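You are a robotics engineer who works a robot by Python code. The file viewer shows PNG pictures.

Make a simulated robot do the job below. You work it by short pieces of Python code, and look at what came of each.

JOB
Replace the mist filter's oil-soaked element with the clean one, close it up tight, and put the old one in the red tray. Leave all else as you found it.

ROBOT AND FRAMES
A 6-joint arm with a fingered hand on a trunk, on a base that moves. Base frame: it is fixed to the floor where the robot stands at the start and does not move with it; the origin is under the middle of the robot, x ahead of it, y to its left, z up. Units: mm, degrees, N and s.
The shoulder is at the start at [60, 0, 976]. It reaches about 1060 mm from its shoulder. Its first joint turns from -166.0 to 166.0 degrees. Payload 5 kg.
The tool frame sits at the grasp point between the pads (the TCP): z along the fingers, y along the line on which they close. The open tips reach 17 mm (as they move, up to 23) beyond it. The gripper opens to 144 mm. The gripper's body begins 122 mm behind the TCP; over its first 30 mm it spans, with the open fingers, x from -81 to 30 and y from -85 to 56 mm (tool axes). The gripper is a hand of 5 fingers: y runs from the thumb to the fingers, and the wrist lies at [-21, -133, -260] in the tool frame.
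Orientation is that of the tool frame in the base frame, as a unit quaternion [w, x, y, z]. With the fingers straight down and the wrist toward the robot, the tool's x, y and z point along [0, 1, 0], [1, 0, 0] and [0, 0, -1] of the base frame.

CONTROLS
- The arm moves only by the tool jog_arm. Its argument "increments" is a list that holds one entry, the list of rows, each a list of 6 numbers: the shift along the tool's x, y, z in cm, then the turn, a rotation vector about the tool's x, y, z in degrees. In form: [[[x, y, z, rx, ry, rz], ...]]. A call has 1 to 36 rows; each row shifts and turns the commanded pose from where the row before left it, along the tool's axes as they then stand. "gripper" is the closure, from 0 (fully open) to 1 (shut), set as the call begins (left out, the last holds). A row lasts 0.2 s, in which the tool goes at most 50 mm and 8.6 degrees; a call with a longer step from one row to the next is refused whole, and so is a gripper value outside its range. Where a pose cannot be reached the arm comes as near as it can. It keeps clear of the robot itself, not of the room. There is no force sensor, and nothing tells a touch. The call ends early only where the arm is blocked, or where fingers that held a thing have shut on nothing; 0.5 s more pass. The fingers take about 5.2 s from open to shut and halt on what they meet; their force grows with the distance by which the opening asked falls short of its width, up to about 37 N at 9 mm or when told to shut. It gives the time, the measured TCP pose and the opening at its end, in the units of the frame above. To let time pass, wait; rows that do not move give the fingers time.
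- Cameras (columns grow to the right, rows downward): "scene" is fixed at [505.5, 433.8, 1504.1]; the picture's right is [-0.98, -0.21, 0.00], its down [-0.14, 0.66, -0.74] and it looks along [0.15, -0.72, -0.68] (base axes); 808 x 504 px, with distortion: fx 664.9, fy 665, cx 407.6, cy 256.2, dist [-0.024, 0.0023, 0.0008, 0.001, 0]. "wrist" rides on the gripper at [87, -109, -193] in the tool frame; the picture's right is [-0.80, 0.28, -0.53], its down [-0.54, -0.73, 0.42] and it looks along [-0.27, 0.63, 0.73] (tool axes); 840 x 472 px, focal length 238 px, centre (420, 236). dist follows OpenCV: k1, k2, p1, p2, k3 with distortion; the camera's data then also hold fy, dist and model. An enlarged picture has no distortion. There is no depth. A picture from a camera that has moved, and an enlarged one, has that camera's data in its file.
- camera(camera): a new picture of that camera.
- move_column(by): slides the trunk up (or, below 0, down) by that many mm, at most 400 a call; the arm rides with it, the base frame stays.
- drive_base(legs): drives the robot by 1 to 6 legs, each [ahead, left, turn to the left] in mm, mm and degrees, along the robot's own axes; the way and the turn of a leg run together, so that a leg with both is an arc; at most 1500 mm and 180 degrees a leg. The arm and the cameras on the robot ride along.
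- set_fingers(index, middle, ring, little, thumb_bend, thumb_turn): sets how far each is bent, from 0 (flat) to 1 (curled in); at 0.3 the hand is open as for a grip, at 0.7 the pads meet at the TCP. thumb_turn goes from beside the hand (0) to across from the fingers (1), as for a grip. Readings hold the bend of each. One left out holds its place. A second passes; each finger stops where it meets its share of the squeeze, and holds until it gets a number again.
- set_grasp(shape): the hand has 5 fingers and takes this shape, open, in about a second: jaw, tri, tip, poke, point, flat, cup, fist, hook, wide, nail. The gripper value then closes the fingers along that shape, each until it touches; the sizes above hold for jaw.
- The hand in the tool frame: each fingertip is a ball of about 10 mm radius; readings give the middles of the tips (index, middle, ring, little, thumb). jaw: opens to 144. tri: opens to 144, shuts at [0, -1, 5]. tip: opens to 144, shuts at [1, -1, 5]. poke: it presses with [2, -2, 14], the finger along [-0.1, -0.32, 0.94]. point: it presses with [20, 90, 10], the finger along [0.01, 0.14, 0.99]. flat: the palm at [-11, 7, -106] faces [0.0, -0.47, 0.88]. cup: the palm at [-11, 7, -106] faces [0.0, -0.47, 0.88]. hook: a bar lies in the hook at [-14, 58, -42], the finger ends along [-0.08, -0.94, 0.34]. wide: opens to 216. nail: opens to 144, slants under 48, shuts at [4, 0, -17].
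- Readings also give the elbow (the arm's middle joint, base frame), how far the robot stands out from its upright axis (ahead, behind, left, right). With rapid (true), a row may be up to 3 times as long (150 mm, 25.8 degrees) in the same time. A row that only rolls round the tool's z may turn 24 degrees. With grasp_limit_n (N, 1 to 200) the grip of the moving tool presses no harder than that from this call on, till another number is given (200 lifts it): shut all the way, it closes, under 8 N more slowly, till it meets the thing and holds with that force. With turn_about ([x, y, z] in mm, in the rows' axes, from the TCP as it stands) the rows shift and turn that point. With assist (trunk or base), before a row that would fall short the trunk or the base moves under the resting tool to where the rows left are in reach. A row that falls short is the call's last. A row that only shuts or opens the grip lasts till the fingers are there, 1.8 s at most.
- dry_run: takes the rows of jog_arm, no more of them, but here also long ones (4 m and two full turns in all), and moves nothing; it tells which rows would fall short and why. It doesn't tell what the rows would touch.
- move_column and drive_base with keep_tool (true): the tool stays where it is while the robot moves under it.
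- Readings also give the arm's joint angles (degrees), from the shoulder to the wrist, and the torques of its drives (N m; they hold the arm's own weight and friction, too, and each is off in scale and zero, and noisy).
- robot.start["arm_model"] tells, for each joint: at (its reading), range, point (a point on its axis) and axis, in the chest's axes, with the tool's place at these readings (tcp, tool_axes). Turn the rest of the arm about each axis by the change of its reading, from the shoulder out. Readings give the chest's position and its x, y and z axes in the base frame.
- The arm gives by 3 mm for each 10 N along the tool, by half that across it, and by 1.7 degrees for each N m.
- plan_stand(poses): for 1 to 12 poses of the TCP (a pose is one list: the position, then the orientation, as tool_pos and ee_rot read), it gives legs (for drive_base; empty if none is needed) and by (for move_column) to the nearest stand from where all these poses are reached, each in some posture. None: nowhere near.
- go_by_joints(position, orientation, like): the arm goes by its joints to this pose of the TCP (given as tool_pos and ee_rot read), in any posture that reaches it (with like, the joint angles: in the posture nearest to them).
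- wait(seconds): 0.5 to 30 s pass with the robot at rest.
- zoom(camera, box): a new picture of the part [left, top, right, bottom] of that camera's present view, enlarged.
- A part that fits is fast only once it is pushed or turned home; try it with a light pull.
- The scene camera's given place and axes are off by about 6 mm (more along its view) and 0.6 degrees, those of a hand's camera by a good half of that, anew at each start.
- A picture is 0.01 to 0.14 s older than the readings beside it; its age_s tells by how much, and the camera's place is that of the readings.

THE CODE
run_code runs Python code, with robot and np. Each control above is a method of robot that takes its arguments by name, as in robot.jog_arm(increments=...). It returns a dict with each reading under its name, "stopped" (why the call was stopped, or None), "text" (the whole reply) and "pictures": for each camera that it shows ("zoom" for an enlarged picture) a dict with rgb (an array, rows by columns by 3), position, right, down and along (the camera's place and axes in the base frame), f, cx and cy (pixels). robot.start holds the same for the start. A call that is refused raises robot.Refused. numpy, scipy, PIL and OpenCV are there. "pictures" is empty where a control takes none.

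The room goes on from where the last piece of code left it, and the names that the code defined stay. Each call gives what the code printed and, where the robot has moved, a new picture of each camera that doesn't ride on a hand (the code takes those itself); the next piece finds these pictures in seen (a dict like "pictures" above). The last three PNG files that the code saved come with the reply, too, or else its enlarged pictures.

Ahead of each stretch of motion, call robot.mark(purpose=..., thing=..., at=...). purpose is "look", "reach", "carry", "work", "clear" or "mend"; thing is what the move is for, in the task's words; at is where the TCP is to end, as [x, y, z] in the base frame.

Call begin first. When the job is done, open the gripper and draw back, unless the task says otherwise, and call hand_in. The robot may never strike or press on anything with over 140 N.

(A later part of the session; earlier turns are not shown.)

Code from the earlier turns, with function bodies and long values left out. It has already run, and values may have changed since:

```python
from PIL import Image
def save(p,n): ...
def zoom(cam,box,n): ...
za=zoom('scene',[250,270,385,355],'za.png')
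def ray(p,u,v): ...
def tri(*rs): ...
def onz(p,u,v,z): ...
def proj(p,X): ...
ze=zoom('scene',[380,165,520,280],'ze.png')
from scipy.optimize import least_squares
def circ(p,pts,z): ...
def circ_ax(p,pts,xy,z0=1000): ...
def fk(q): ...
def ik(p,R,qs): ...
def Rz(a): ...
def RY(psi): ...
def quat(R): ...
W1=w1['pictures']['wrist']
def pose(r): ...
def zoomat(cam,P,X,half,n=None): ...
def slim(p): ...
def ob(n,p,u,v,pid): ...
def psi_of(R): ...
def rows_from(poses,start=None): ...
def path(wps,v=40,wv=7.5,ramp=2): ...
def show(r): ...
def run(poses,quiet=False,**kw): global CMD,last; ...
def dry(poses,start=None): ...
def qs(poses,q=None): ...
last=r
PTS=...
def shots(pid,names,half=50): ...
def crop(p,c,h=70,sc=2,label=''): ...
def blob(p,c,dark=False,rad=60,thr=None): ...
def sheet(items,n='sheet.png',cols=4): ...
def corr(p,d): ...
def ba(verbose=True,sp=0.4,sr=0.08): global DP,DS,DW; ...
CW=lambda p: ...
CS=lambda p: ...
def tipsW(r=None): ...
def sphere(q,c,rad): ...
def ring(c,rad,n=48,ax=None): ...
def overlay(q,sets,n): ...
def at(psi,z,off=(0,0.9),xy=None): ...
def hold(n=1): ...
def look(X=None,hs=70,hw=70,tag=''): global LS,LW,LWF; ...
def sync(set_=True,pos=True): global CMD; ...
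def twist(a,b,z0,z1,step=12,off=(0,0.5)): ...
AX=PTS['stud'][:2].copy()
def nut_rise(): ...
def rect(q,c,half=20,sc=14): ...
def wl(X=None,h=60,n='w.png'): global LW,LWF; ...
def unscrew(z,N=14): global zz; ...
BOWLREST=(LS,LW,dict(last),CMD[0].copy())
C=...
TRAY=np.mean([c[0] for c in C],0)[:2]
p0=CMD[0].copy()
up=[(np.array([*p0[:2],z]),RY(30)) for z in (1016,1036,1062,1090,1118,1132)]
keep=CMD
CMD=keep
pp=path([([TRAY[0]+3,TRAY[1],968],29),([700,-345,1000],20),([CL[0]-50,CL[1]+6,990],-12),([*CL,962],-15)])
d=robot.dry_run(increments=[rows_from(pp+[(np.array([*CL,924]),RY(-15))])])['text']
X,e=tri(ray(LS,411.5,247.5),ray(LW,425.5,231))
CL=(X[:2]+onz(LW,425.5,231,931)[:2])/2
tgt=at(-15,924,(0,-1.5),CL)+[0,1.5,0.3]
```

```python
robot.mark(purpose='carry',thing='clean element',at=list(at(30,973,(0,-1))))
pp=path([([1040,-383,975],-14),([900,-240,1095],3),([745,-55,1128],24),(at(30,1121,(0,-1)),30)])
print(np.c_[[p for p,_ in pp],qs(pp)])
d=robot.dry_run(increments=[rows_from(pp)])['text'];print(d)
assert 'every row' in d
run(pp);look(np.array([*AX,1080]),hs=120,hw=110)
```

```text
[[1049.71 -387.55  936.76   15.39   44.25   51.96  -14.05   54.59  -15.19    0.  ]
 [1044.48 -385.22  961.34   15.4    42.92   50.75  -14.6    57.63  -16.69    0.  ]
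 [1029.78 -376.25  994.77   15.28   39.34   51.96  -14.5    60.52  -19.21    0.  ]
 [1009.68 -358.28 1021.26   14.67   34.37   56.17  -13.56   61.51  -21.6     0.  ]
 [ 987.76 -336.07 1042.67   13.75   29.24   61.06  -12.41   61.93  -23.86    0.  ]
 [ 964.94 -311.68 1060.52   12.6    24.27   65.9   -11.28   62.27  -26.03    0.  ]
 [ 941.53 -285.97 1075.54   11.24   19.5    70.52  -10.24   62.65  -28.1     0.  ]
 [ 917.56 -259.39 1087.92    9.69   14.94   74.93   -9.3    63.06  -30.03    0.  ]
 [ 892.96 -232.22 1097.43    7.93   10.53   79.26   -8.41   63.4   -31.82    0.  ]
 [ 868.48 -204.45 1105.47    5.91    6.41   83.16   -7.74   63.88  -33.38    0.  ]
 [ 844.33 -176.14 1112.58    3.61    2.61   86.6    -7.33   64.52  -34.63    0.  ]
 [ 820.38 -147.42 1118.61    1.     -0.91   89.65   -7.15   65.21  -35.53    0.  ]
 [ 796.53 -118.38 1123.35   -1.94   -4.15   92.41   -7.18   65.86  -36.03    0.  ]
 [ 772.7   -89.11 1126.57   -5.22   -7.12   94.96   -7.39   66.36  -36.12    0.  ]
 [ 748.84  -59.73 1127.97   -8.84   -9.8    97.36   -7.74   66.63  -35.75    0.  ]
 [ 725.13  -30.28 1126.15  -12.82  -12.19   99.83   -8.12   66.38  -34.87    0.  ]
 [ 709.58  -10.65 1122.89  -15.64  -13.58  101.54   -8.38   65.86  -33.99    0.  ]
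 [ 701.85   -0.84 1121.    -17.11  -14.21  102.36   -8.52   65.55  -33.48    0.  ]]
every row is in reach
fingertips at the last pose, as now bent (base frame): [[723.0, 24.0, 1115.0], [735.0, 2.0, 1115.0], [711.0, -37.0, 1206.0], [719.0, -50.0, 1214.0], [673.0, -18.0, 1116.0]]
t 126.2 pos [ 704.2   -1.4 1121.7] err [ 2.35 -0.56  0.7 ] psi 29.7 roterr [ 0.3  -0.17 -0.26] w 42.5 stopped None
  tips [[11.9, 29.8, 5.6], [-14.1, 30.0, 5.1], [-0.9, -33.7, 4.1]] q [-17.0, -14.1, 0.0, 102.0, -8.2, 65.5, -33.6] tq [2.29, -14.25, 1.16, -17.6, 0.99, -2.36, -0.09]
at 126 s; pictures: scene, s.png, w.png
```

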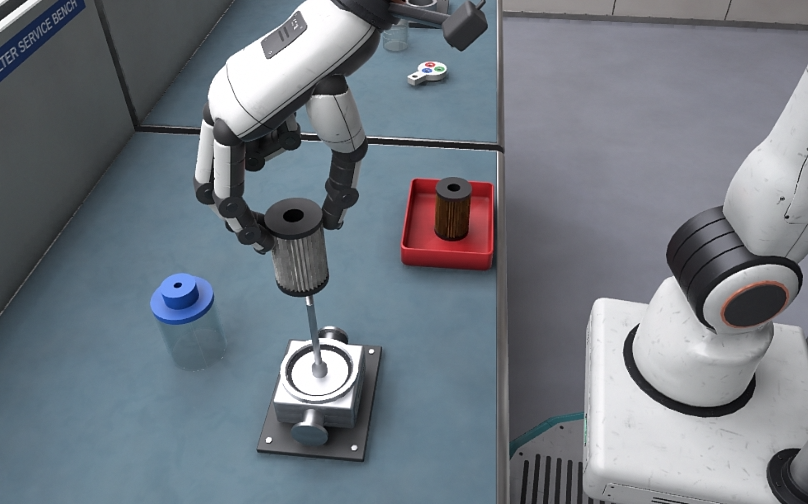

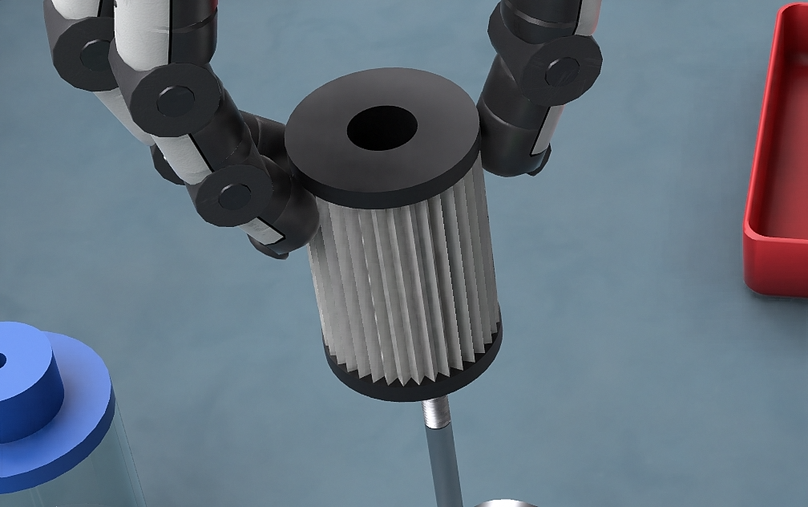

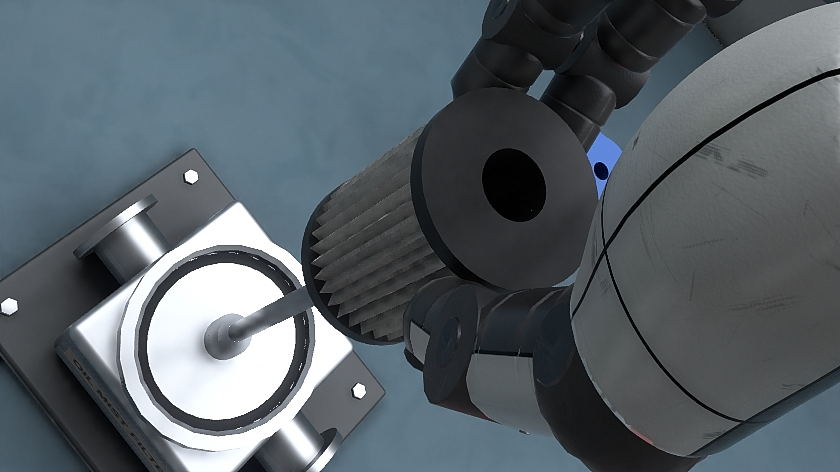

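```python
def refine(q,obs):
    def f(d): 
        qq=corr(q,d);return np.r_[np.ravel([proj(qq,PTS[n])[0]-uv for n,uv in obs.items()])/0.7,d/[.8,.8,.8,.25,.25,.25]]
    r_=least_squares(f,np.zeros(6));print('refine',r_.x,r_.fun[:-6]);return corr(q,r_.x)
def circ2(views,rad,c0):
    def f(c): return np.concatenate([np.linalg.norm(np.array([onz(p,u,v,c[2])[:2] for u,v in pts])-c[:2],axis=1)-rad for p,pts in views])
    r_=least_squares(f,c0);return r_.x,round(np.abs(r_.fun).max(),2)
Q=refine(LW,{'bPP':(191,177),'bMP':(9,306),'bPM':(359,391)})
print(tri(ray(LS,382,128),ray(Q,514,185)))
print(circ2([(LS,[(324,352),(340,380),(370,396),(410,402),(450,394),(485,370),(502,335)]),(Q,[(322,200),(306,225),(302,260),(309,292),(330,322),(360,341),(390,346)])],26,[*AX,1049]))
overlay(LS,[ring([*AX,1129],26),ring([*AX,1049],26)],'o1.png');overlay(Q,[ring([*AX,1129],26),ring([*AX,1049],26)],'o2.png')
```

```text
refine [ 0.16 -0.06  0.04  0.22  0.08 -0.11] [ 0.73 -0.59 -0.2   0.82 -0.4  -0.4 ]
(array([ 704.2 ,   -0.66, 1128.83]), [0.38, 0.38])
(array([ 704.57,   -1.56, 1049.29]), np.float64(0.61))
at 126 s; pictures: o1.png, o2.png
```

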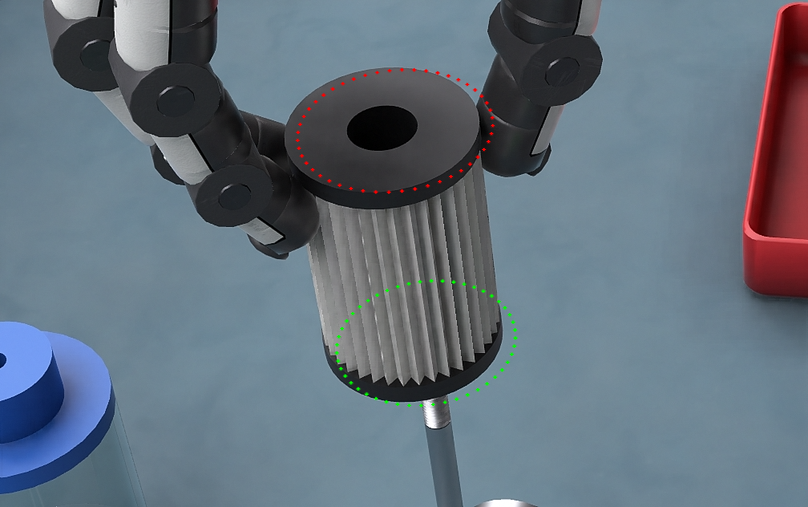

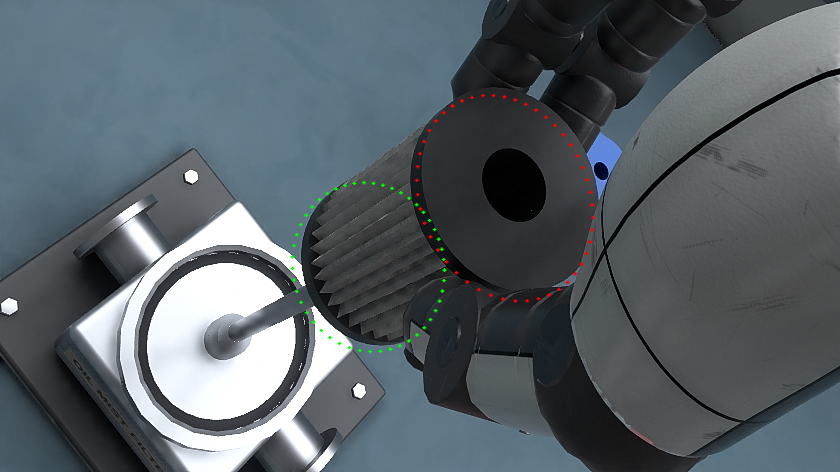

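```python
p0=CMD[0]+[-3.4,0,0]
run([(np.array([*p0[:2],z]),RY(30)) for z in (1117,1112,1106,1099,1088,1070,1048,1026,1008,998)])
look(np.array([*AX,965]),hs=130,hw=120)
```

```text
t 128.6 pos [700.7  -2.  997.4] err [ 2.25 -1.16 -0.6 ] psi 29.7 roterr [ 0.26 -0.02 -0.26] w 42.5 stopped None
  tips [[11.9, 29.8, 5.6], [-14.1, 30.0, 5.1], [-0.9, -33.7, 4.1]] q [-17.0, -14.4, 0.0, 119.7, 1.0, 45.3, -32.1] tq [2.33, -15.26, 1.29, -17.45, 1.0, -2.69, -0.08]
at 129 s; pictures: scene, s.png, w.png
```

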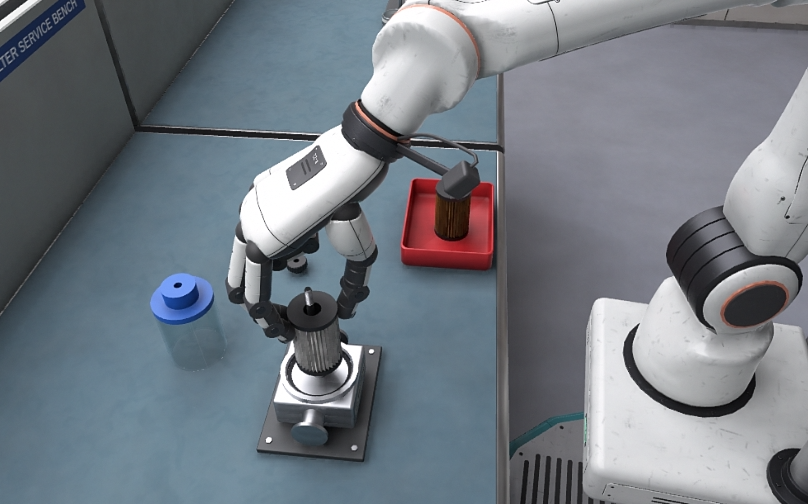

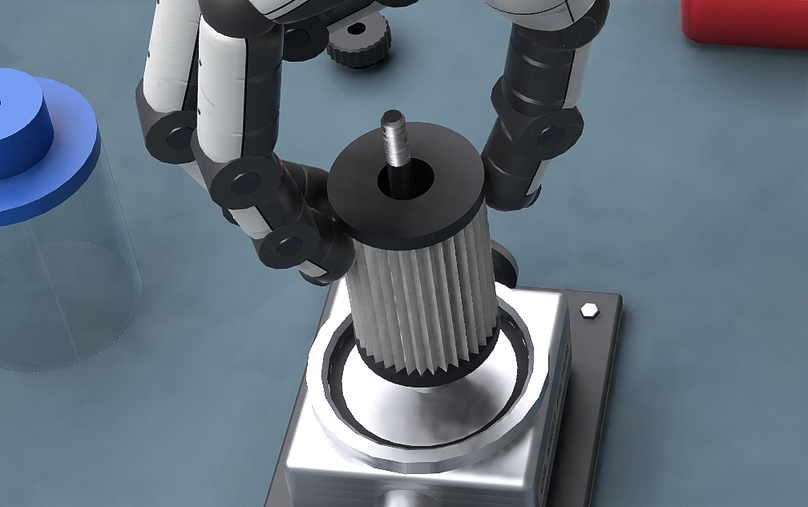

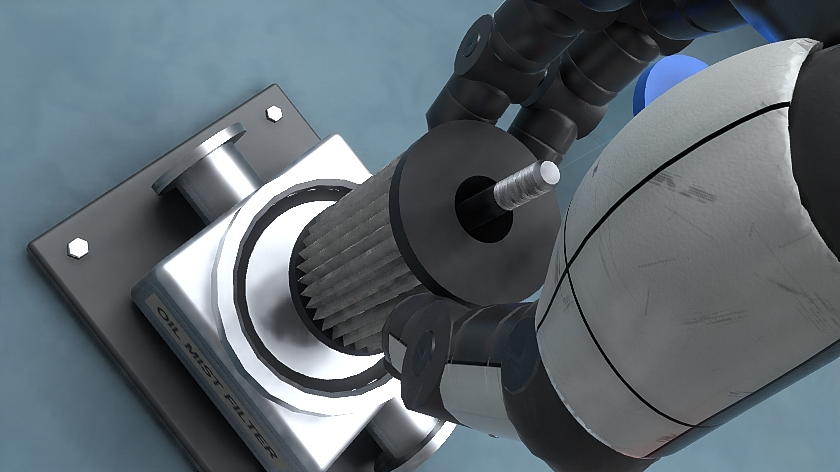

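```python
Q=refine(LW,{'bPP':(274,114),'bMP':(77.5,247.5),'stud':(550,172.5)})
X,e=tri(ray(LS,405.5,179),ray(Q,484.5,209.5));print(X,e)
dxy=np.clip(AX-X[:2]+[0,0.4],-1.5,1.5);p0=CMD[0]+[*dxy,0];zs=CMD[0][2]-(X[2]-981);print(dxy,zs)
robot.mark(purpose='work',thing='press the clean element onto its seat',at=[*p0[:2],zs])
run([(np.array([*p0[:2],z]),RY(30)) for z in (994,989,984,979,zs+1,zs-1.5,zs-3.5,zs-3.5)])
nt=CS(zoom('scene',[250,280,385,365],'nt.png'));nb=CS(zoom('scene',[250,330,385,415],'nb.png'))
```

```text
refine [ 0.99 -1.1  -0.62  0.28  0.13 -0.23] [ 0.36 -0.38 -0.53  0.54  0.44 -0.46]
[ 699.95   -1.89 1005.59] [0.24, 0.24]
[1.03 0.95] 973.4125952220677
t 130.2 pos [700.3  -1.  973.2] err [ 0.81 -1.11  3.29] psi 29.7 roterr [ 0.24 -0.27 -0.26] w 42.7 stopped None
  tips [[11.9, 29.8, 5.6], [-14.1, 30.0, 5.1], [-0.9, -33.7, 4.1]] q [-17.2, -13.5, 0.0, 122.5, 3.2, 40.7, -32.0] tq [1.76, -10.11, 1.32, -13.83, 0.76, -1.78, -0.07]
at 130 s; pictures: scene, nt.png, nb.png
```

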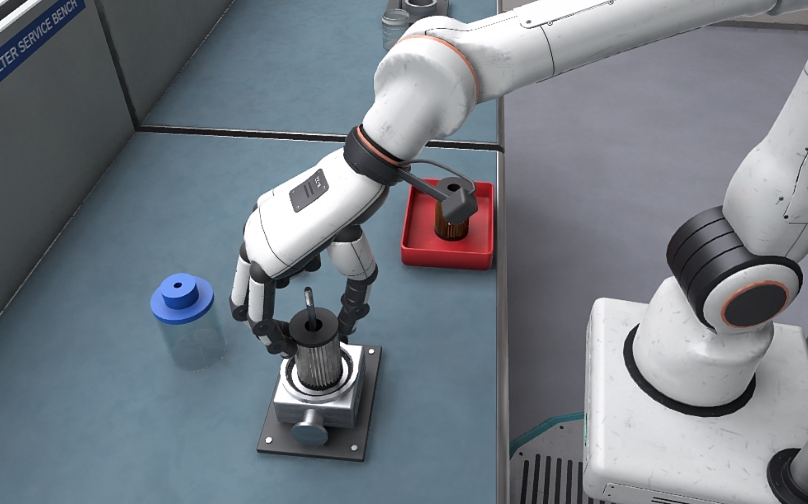

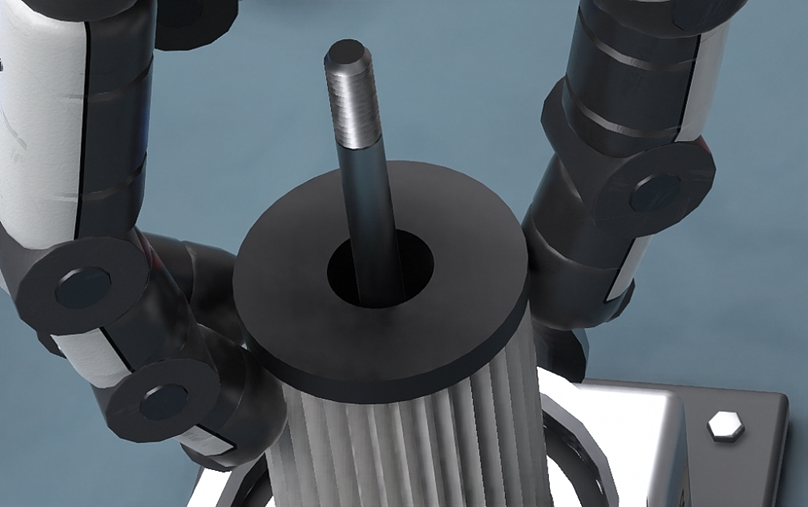

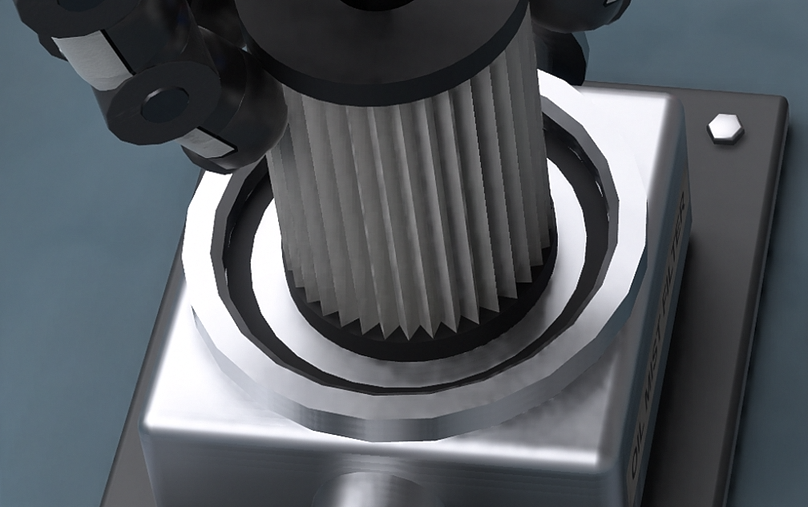

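```python
bs,bw,bl,bc=BOWLREST
c1=blob(bs,proj(bs,np.array([878,-39,966.]))[0],dark=True,rad=40);c2=blob(bw,np.array([457,224.]),dark=True,rad=40,thr=40)
XB,e=tri(ray(bs,*c1),ray(bw,457,224));print(c1,c2,XB,e,onz(bw,457,224,965),bl['tool_pos'],bc)
robot.mark(purpose='clear',thing='clean element',at=[*AX,1060])
a=(CMD[0]+[0,0,3],CMD[1])
run([a,a],gripper=0.47)
CMD[0]=CMD[0]+[1.0,-0.8,0]
BXY=(XB[:2]+onz(bw,457,224,965)[:2])/2
robot.mark(purpose='reach',thing='filter bowl (blue boss)',at=[*BXY,964])
pp=path([([*AX,1020],30),([AX[0]+4,AX[1]-1,1062],30),([790,-20,1066],27),(at(24,1000,(0,-1),BXY)-[4,0,0],24),(at(24,964.5,(0,-1),BXY),24)],v=32)
print(np.array([p for p,_ in pp]))
run(pp,gripper=0.52)
look(np.array([*BXY,950]),hs=80,hw=80)
nt=CS(zoom('scene',[250,280,385,365],'nt.png'))
```

```text
[402.52 221.76] [455.23 222.36] [881.11 -41.38 961.75] [0.67, 0.67] [877.99 -40.69 965.  ] [880.2, -41.2, 963.1] [880. -40. 964.]
t 131.1 pos [699.7  -1.1 972.2] err [ 0.21 -1.21 -0.71] psi 29.8 roterr [ 0.2  -0.11 -0.16] w 49.4 stopped None
  tips [[12.6, 33.6, 5.9], [-12.6, 34.0, 6.2], [0.7, -38.4, 4.5]] q [-17.2, -13.5, 0.0, 122.5, 3.0, 41.0, -31.9] tq [1.64, -14.24, 1.26, -16.77, 0.84, -2.59, -0.03]
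[[ 700.51   -0.79  982.88]
 [ 700.7    -1.06 1002.8 ]
 [ 701.43   -1.53 1032.68]
 [ 705.13   -2.38 1062.08]
 [ 734.23   -8.36 1064.85]
 [ 763.5   -14.35 1065.72]
 [ 792.72  -20.61 1065.91]
 [ 820.5   -27.33 1057.75]
 [ 845.09  -33.56 1042.05]
 [ 865.75  -38.64 1021.16]
 [ 877.63  -40.62  994.22]
 [ 880.11  -40.62  974.46]
 [ 880.46  -40.62  964.5 ]]
t 134.9 pos [880.2 -39.7 966.4] err [-0.26  0.92  1.9 ] psi 23.5 roterr [ 0.16  0.03 -0.49] w 68.7 stopped None
  tips [[12.4, 44.1, 6.0], [-12.8, 44.9, 5.7], [-0.2, -45.8, 3.6]] q [-8.7, 12.5, 0.0, 95.0, 3.9, 43.4, -35.4] tq [1.72, -27.84, 1.17, -16.75, 0.82, -2.42, -0.01]
at 135 s; pictures: scene, s.png, w.png, nt.png
```

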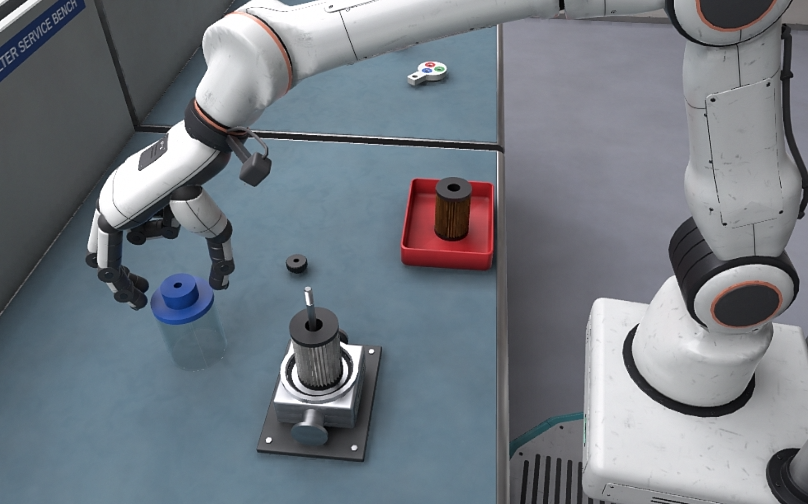

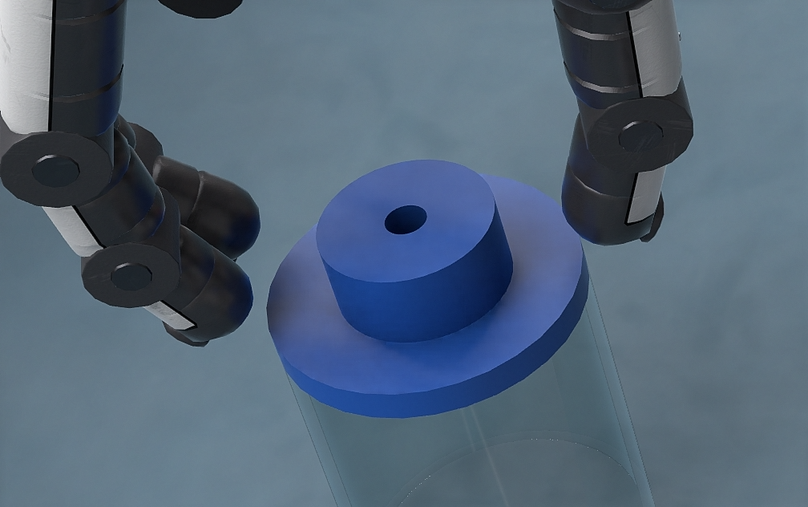

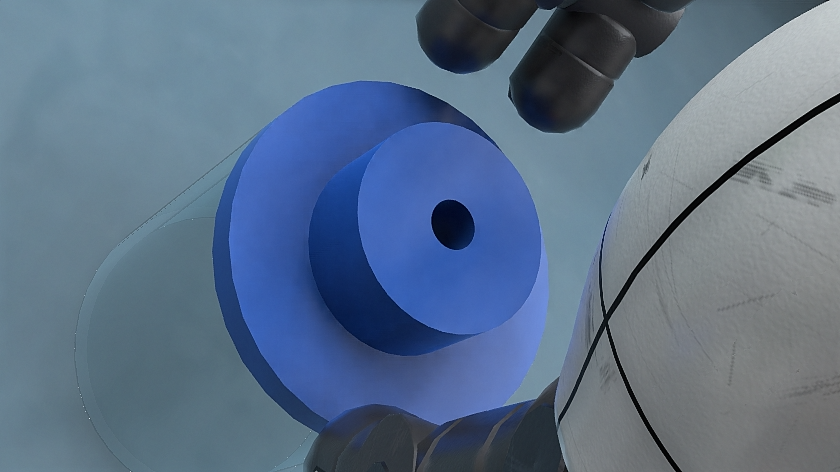

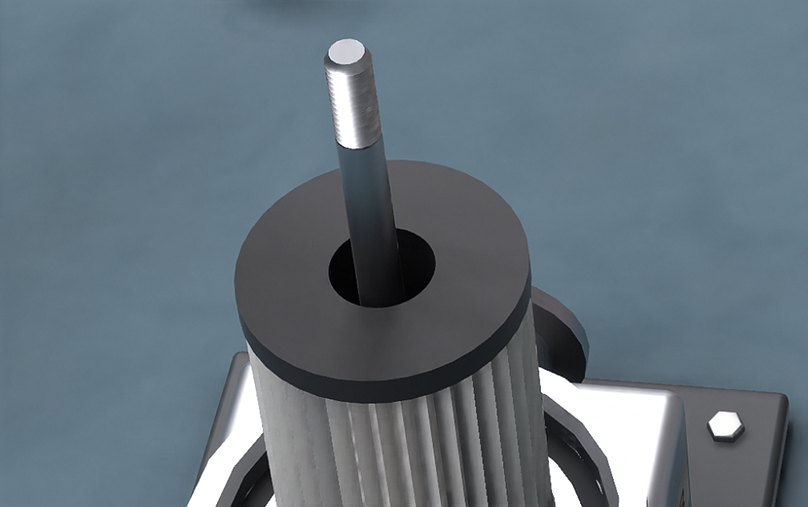

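```python
run(hold(),gripper=1,grasp_limit_n=20)
robot.mark(purpose='carry',thing='filter bowl',at=list(at(30,1015,(0,-1))))
p0=CMD[0].copy()
pp=path([(p0+[0,0,30],24),([865,-37,1080],24),([790,-20,1168],27),(at(30,1166,(0,-0.5)),30)],v=36,ramp=3)
print(np.array([p for p,_ in pp]))
assert last['grip_width']<36
run(pp);look(np.array([*AX,1100]),hs=130,hw=130)
```

```text
t 137.0 pos [880.3 -39.7 965.9] err [-0.16  0.92  1.4 ] psi 23.5 roterr [ 0.16  0.03 -0.49] w 30.2 stopped None
  tips [[12.2, 24.3, 6.2], [-12.3, 20.8, 4.8], [-0.7, -28.4, 3.9]] q [-8.7, 12.5, 0.0, 95.1, 3.9, 43.3, -35.4] tq [2.07, -28.86, 1.21, -17.08, 1.04, -2.52, 0.0]
[[ 880.46  -40.62  972.75]
 [ 880.46  -40.62  989.26]
 [ 879.42  -40.38 1013.98]
 [ 874.04  -39.11 1046.51]
 [ 865.52  -37.12 1078.34]
 [ 852.73  -34.17 1108.57]
 [ 835.21  -30.16 1136.22]
 [ 812.45  -25.01 1159.41]
 [ 782.11  -18.27 1168.  ]
 [ 749.84  -11.32 1167.75]
 [ 725.62   -6.19 1167.13]
 [ 709.49   -2.79 1166.44]
 [ 701.42   -1.09 1166.  ]]
t 140.7 pos [ 699.5    0.9 1165.9] err [-1.92  1.99 -0.1 ] psi 29.6 roterr [-0.08  0.31 -0.41] w 28.8 stopped None
  tips [[12.2, 24.3, 6.2], [-13.0, 20.4, 6.2], [-0.7, -28.4, 3.9]] q [-17.5, -13.0, 0.0, 94.6, -12.2, 73.6, -34.1] tq [2.15, -15.22, 1.31, -17.36, 1.01, -2.63, -0.09]
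at 141 s; pictures: scene, s.png, w.png
```

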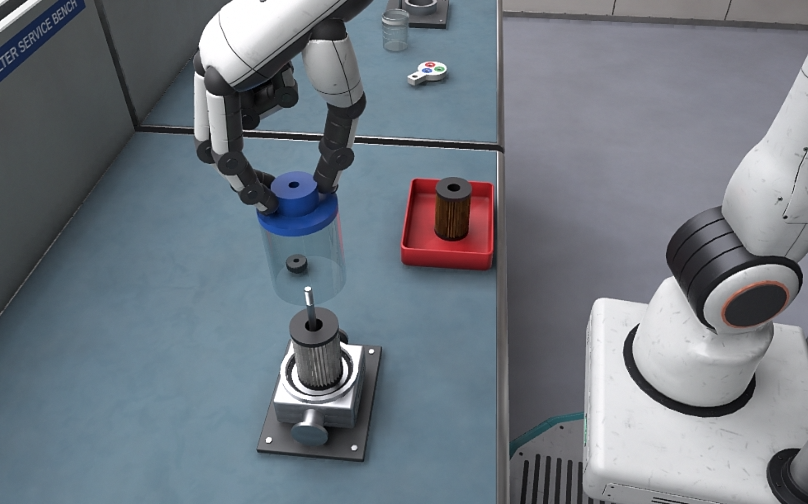

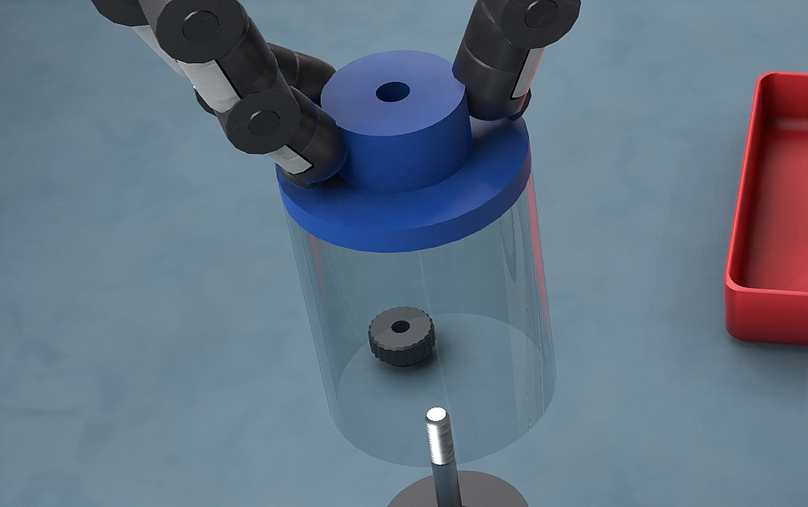

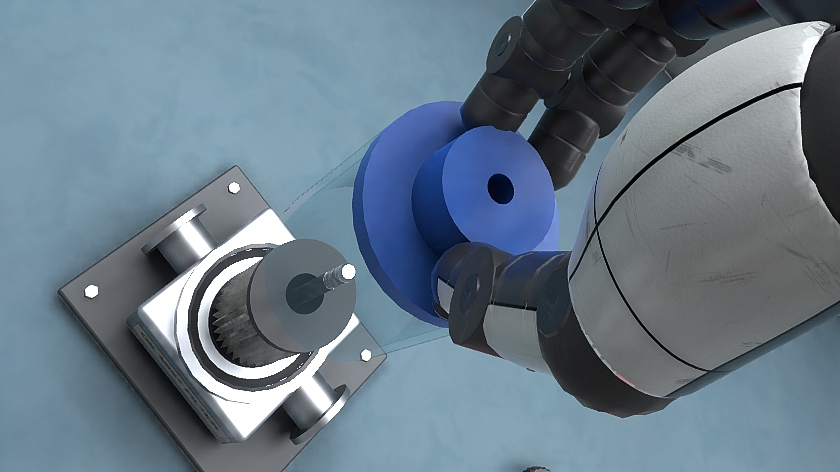

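```python
Q=refine(LW,{'bPP':(234.5,188),'bMP':(91,291),'bPM':(366,355),'stud':(348.5,271.5)})
X,e=tri(ray(LS,392.5,91.5),ray(Q,500.5,188.5));print(X,e)
rim=circ(LS,[(327,412),(343,440),(380,460),(425,467),(475,460),(520,438),(548,405),(555,378)],X[2]-114);print(rim)
overlay(LS,[ring(X,20),ring(X-[0,0,20],36),ring(X-[0,0,114],35.5)],'o1.png')
dxy=AX-X[:2];print(dxy)
if np.linalg.norm(rim[0][:2]-X[:2])<2.5:
    p0=CMD[0]+[*dxy,0];zt=CMD[0][2]-(X[2]-1069)
    run([(np.array([*p0[:2],z]),RY(30)) for z in (1160,1148,1130,1114,1101,1091,1082,1074,zt)])
    look(np.array([*AX,1030]),hs=120,hw=130)
```

```text
refine [ 1.08 -0.33 -0.06  0.14  0.06 -0.04] [-0.33 -0.71 -0.28  0.45 -0.48  0.27  1.27 -0.2 ]
[ 698.63    1.48 1165.76] [0.33, 0.33]
(array([697.53,   0.59,  36.24]), np.float64(0.37488391578667546))
[ 2.35 -2.82]
t 142.8 pos [ 703.4   -4.3 1069.7] err [-0.38 -0.39  0.46] psi 29.6 roterr [-0.11 -0.2  -0.41] w 28.8 stopped None
  tips [[12.2, 24.3, 6.2], [-13.0, 20.4, 6.2], [-0.7, -28.4, 3.9]] q [-16.8, -14.9, 0.0, 110.1, -4.9, 57.0, -32.5] tq [1.63, -15.52, 1.23, -17.84, 1.01, -2.7, 0.02]
at 143 s; pictures: scene, o1.png, s.png, w.png
```

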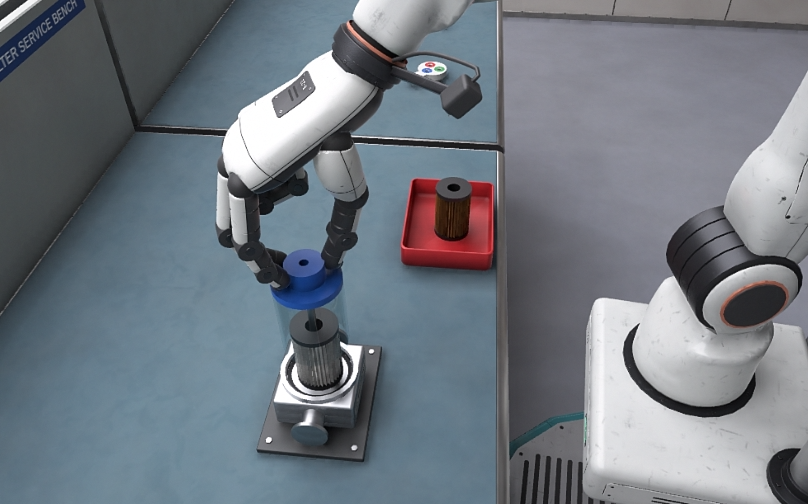

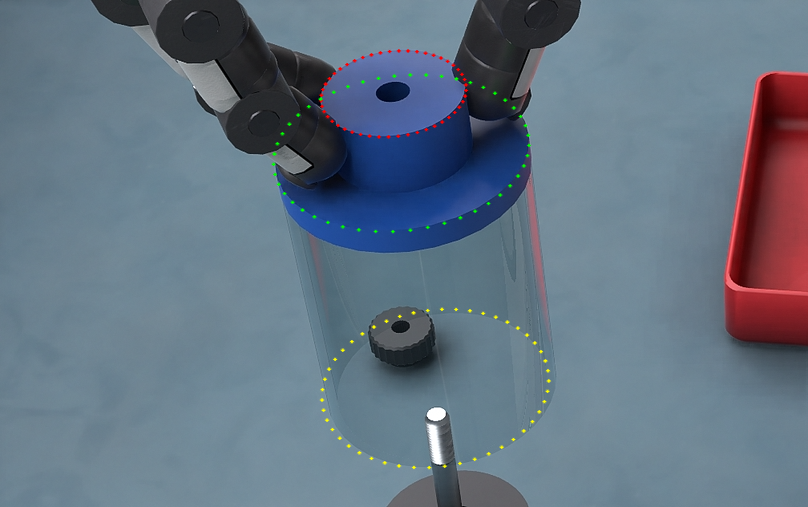

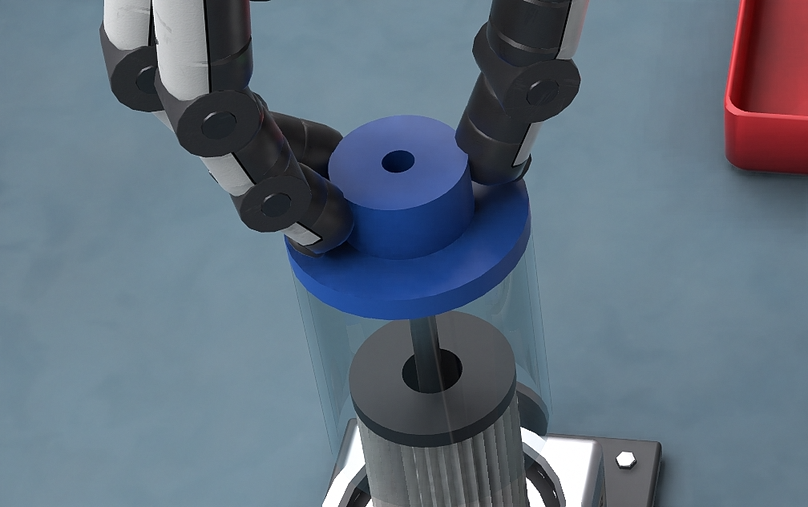

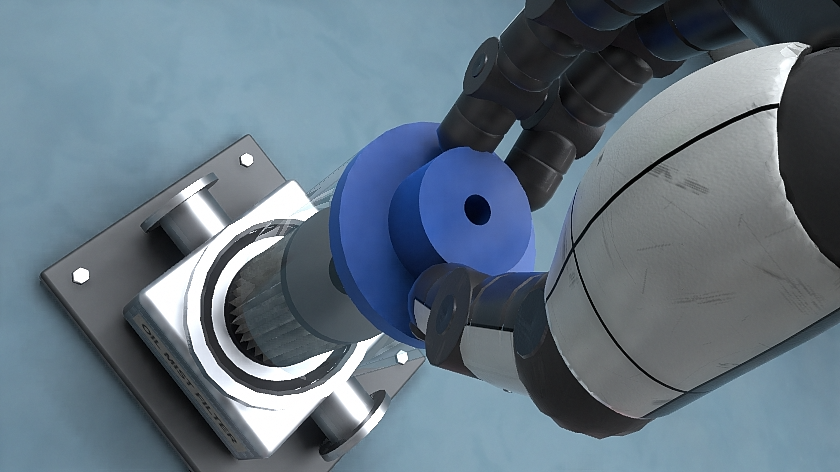

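```python
Q=refine(LW,{'bPP':(246.5,160),'bMP':(81,275.5),'bPM':(402.5,357)})
X,e=tri(ray(LS,398,161),ray(Q,477.5,209.5));print(X,e)
print(tri(ray(LS,398,161),ray(LW,477.5,209.5)))
p,R=pose(last);print(R.T@(X-p))
for z in (1068,1069,1070):print(onz(LS,398,161,z),onz(Q,477.5,209.5,z))
overlay(LS,[ring([*AX,X[2]],20),ring([*AX,X[2]-20],36),ring([*AX,X[2]-114],36)],'o1.png')
overlay(Q,[ring([*AX,X[2]],20),ring([*AX,X[2]-20],36),ring([*AX,X[2]-114],36),ring([AX[0]-0.6,AX[1],981],26),ring([*AX,909],43.5)],'o2.png')
```

```text
refine [ 0.41 -0.09 -0.31  0.16  0.24 -0.11] [ 1.09 -0.89 -0.67  0.86 -0.05 -0.19]
[ 701.42   -2.45 1069.4 ] [0.69, 0.69]
(array([ 700.84,   -2.38, 1068.8 ]), [1.51, 1.51])
[ 2.59 -0.81  0.29]
[ 702.75   -4.41 1068.  ] [ 701.59   -2.39 1068.  ]
[ 702.31   -3.42 1069.  ] [ 700.87   -2.28 1069.  ]
[ 701.86   -2.42 1070.  ] [ 700.15   -2.16 1070.  ]
at 143 s; pictures: o1.png, o2.png
```

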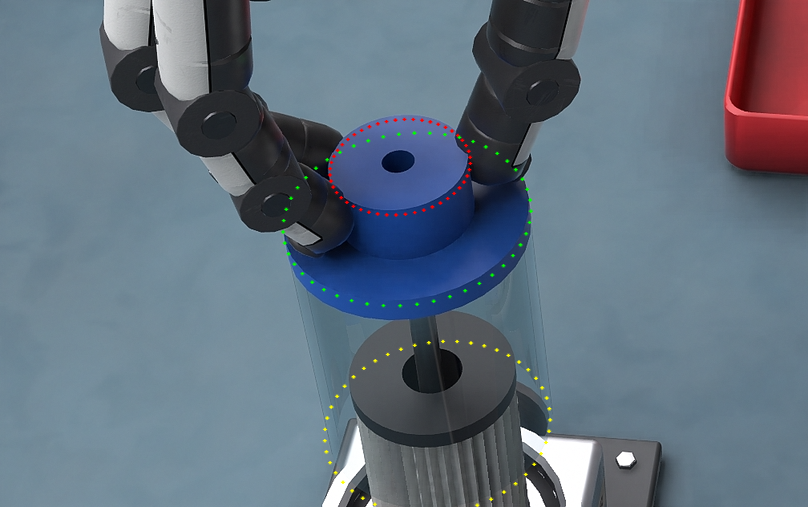

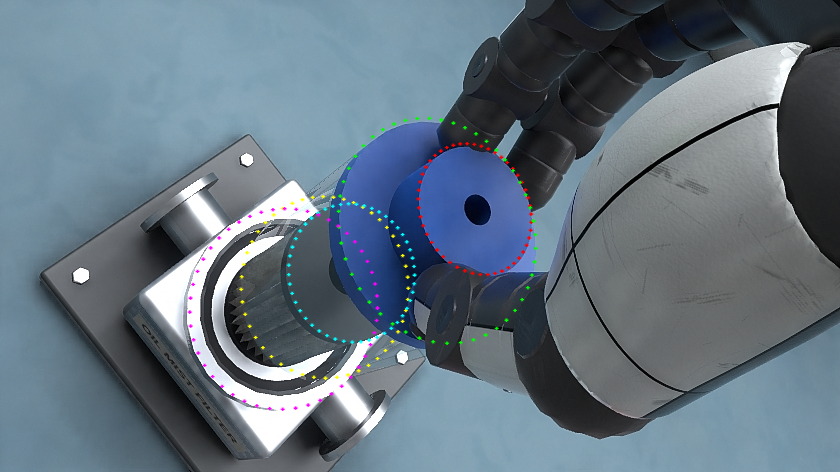

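```python
p0=CMD[0]+[-0.8,1.3,0]
r=run([(p0-[0,0,h],RY(30)) for h in (1,3,5,7,9,11)])
if r['tool_pos'][2]-CMD[0][2]<2 and r['joint torques'][1]<-13:
    run([(p0-[0,0,h],RY(30)) for h in (16,24,32,38,41)])
look(np.array([*AX,975]),hs=130,hw=130)
```

```text
t 144.3 pos [ 703.1   -1.7 1057.9] err [ 0.12  0.91 -0.34] psi 29.6 roterr [-0.11 -0.2  -0.41] w 28.4 stopped None
  tips [[12.2, 24.3, 6.2], [-13.0, 20.4, 6.2], [-0.7, -28.4, 3.9]] q [-17.1, -15.0, 0.0, 111.6, -4.3, 55.2, -32.0] tq [2.04, -15.41, 1.44, -17.99, 0.99, -2.7, -0.07]
t 145.7 pos [ 703.1   -1.6 1028.4] err [0.12 1.01 0.16] psi 29.6 roterr [-0.11 -0.2  -0.41] w 28.4 stopped None
  tips [[12.2, 24.3, 6.2], [-13.0, 20.4, 6.2], [-0.7, -28.4, 3.9]] q [-17.0, -14.6, 0.0, 115.5, -2.1, 50.3, -31.6] tq [1.7, -15.28, 1.3, -17.68, 1.0, -2.75, 0.01]
at 146 s; pictures: scene, s.png, w.png
```

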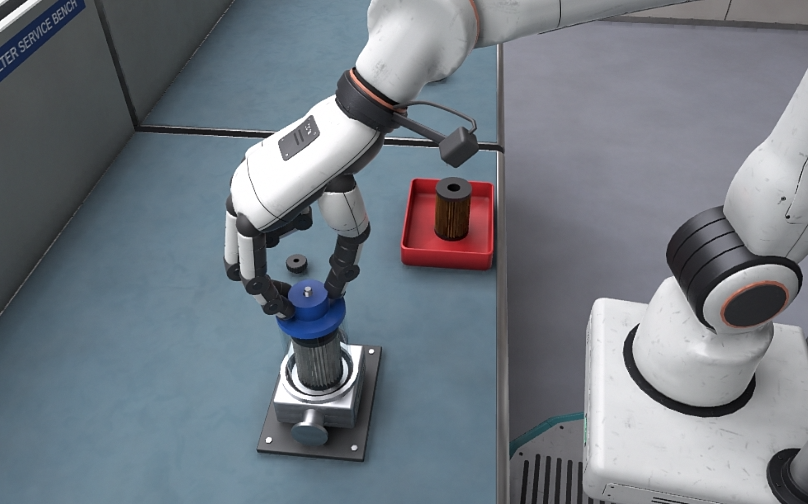

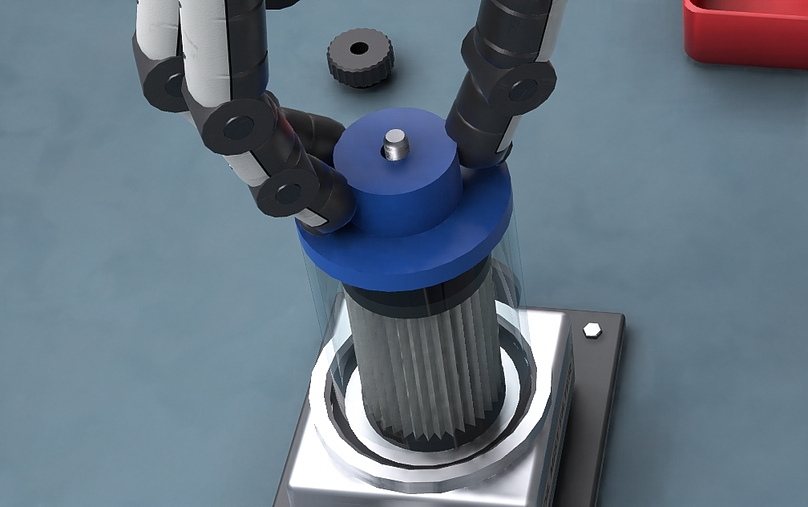

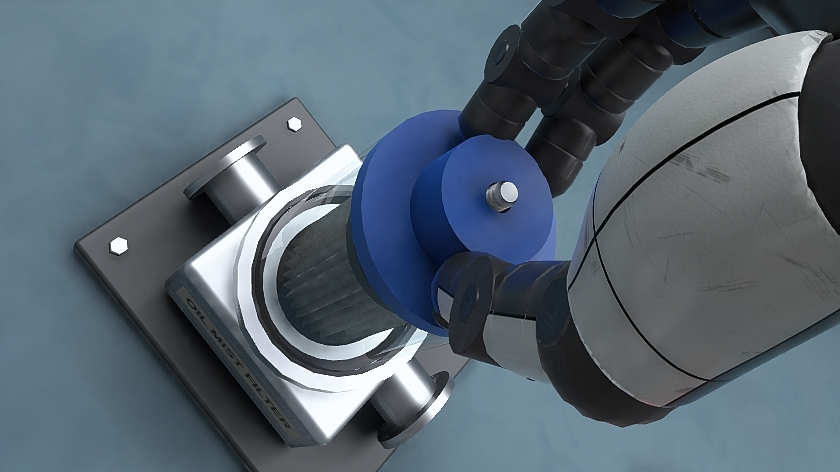

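```python
p0=CMD[0]+[-0.3,0,0]
run([(p0-[0,0,h],RY(30)) for h in (3,6,9,12,14,15.2)])
zz=zoom('scene',[250,270,385,355],'zz.png');nb=CS(zoom('scene',[250,330,385,415],'nb.png'))
Image.fromarray((za['rgb']*0.5+zz['rgb']*0.5).astype(np.uint8)).save('blend.png')
```

```text
t 147.4 pos [ 702.4   -2.  1015.3] err [-0.28  0.61  2.26] psi 29.6 roterr [ 0.03 -0.41 -0.41] w 29.3 stopped None
  tips [[12.2, 24.3, 6.2], [-13.7, 19.1, 5.8], [-0.7, -28.4, 3.9]] q [-17.1, -14.5, 0.0, 117.3, -0.9, 47.9, -31.5] tq [1.59, -12.18, 1.23, -16.08, 0.56, -2.25, -0.03]
at 147 s; pictures: scene, zz.png, nb.png, blend.png
```

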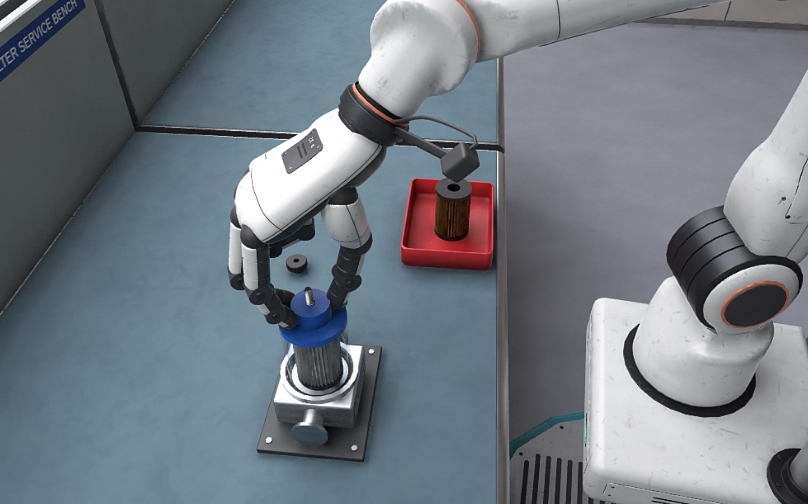

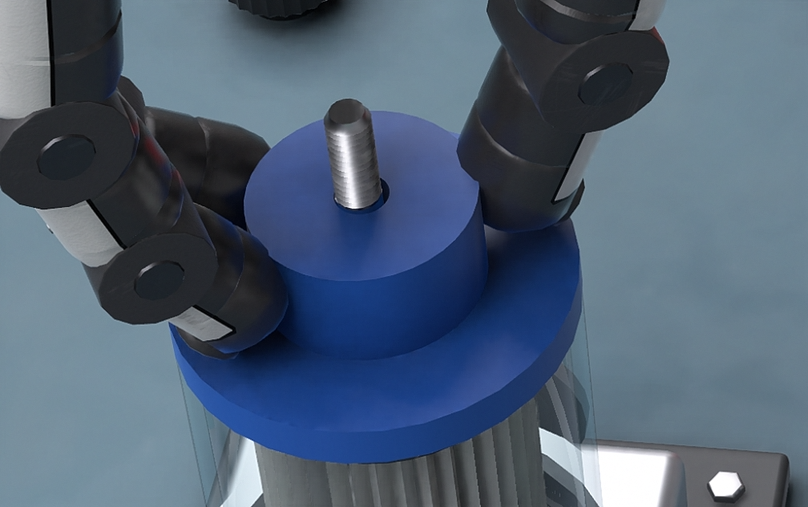

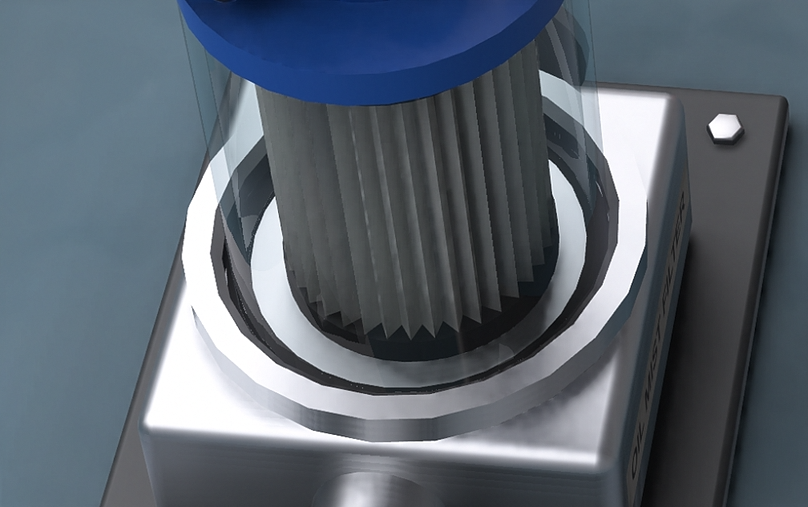

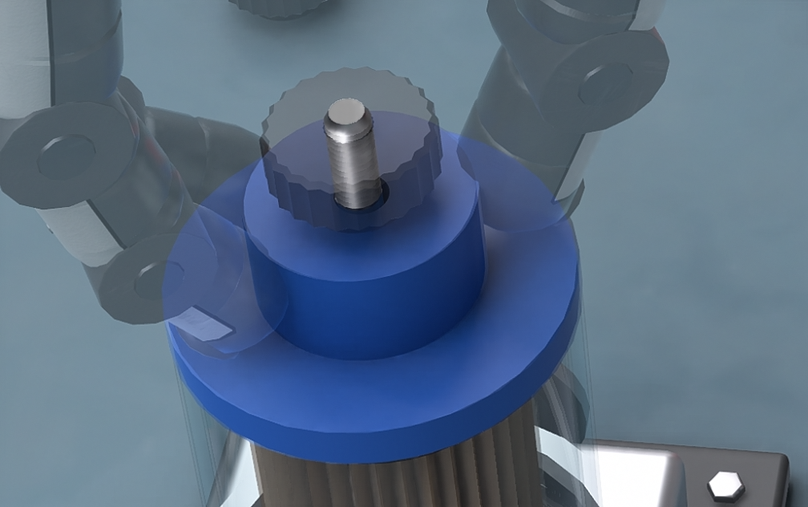

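```python
robot.mark(purpose='clear',thing='filter bowl',at=[*AX,1060])
run(hold(),gripper=0.6)
robot.mark(purpose='reach',thing='knurled nut',at=[804.2,-205.4,868.5])
p0=CMD[0].copy()
pp=path([([p0[0]+1,p0[1]-2,1052],30),([745,-90,1062],36),([797,-192,960],44),([804.2,-205.4,886],45)])
print(np.array([p for p,_ in pp]))
run(pp,gripper=0.63)
look(np.array([803.5,-206.5,868]),hs=67,hw=70)
```

```text
t 149.1 pos [ 702.6   -2.8 1013.6] err [-0.08 -0.19  0.56] psi 29.6 roterr [-0.16 -0.04 -0.41] w 58.1 stopped None
  tips [[11.9, 38.7, 6.3], [-12.1, 39.7, 6.7], [0.7, -40.6, 4.3]] q [-17.0, -14.3, 0.0, 117.4, -0.9, 47.8, -31.6] tq [1.83, -14.46, 1.53, -17.25, 0.81, -2.51, -0.05]
[[ 702.75   -2.76 1025.42]
 [ 703.46   -4.19 1050.11]
 [ 718.4   -35.23 1059.17]
 [ 734.51  -68.6  1061.48]
 [ 750.88 -101.78 1060.34]
 [ 765.87 -131.5  1044.36]
 [ 778.61 -156.48 1020.1 ]
 [ 789.29 -177.24  991.28]
 [ 797.26 -192.49  958.48]
 [ 802.06 -201.56  922.82]
 [ 803.84 -204.82  898.36]
 [ 804.2  -205.4   886.  ]]
t 152.5 pos [ 802.5 -205.1  884.3] err [-1.7  0.3 -1.7] psi 44.6 roterr [-0.06  0.15 -0.43] w 55.2 stopped None
  tips [[11.7, 37.0, 5.9], [-11.3, 37.1, 4.8], [0.1, -37.0, 3.7]] q [14.4, 11.5, 0.0, 108.1, 28.4, 56.6, -100.4] tq [1.49, -25.21, 1.32, -14.73, 2.49, 0.45, -0.01]
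at 153 s; pictures: scene, s.png, w.png
```

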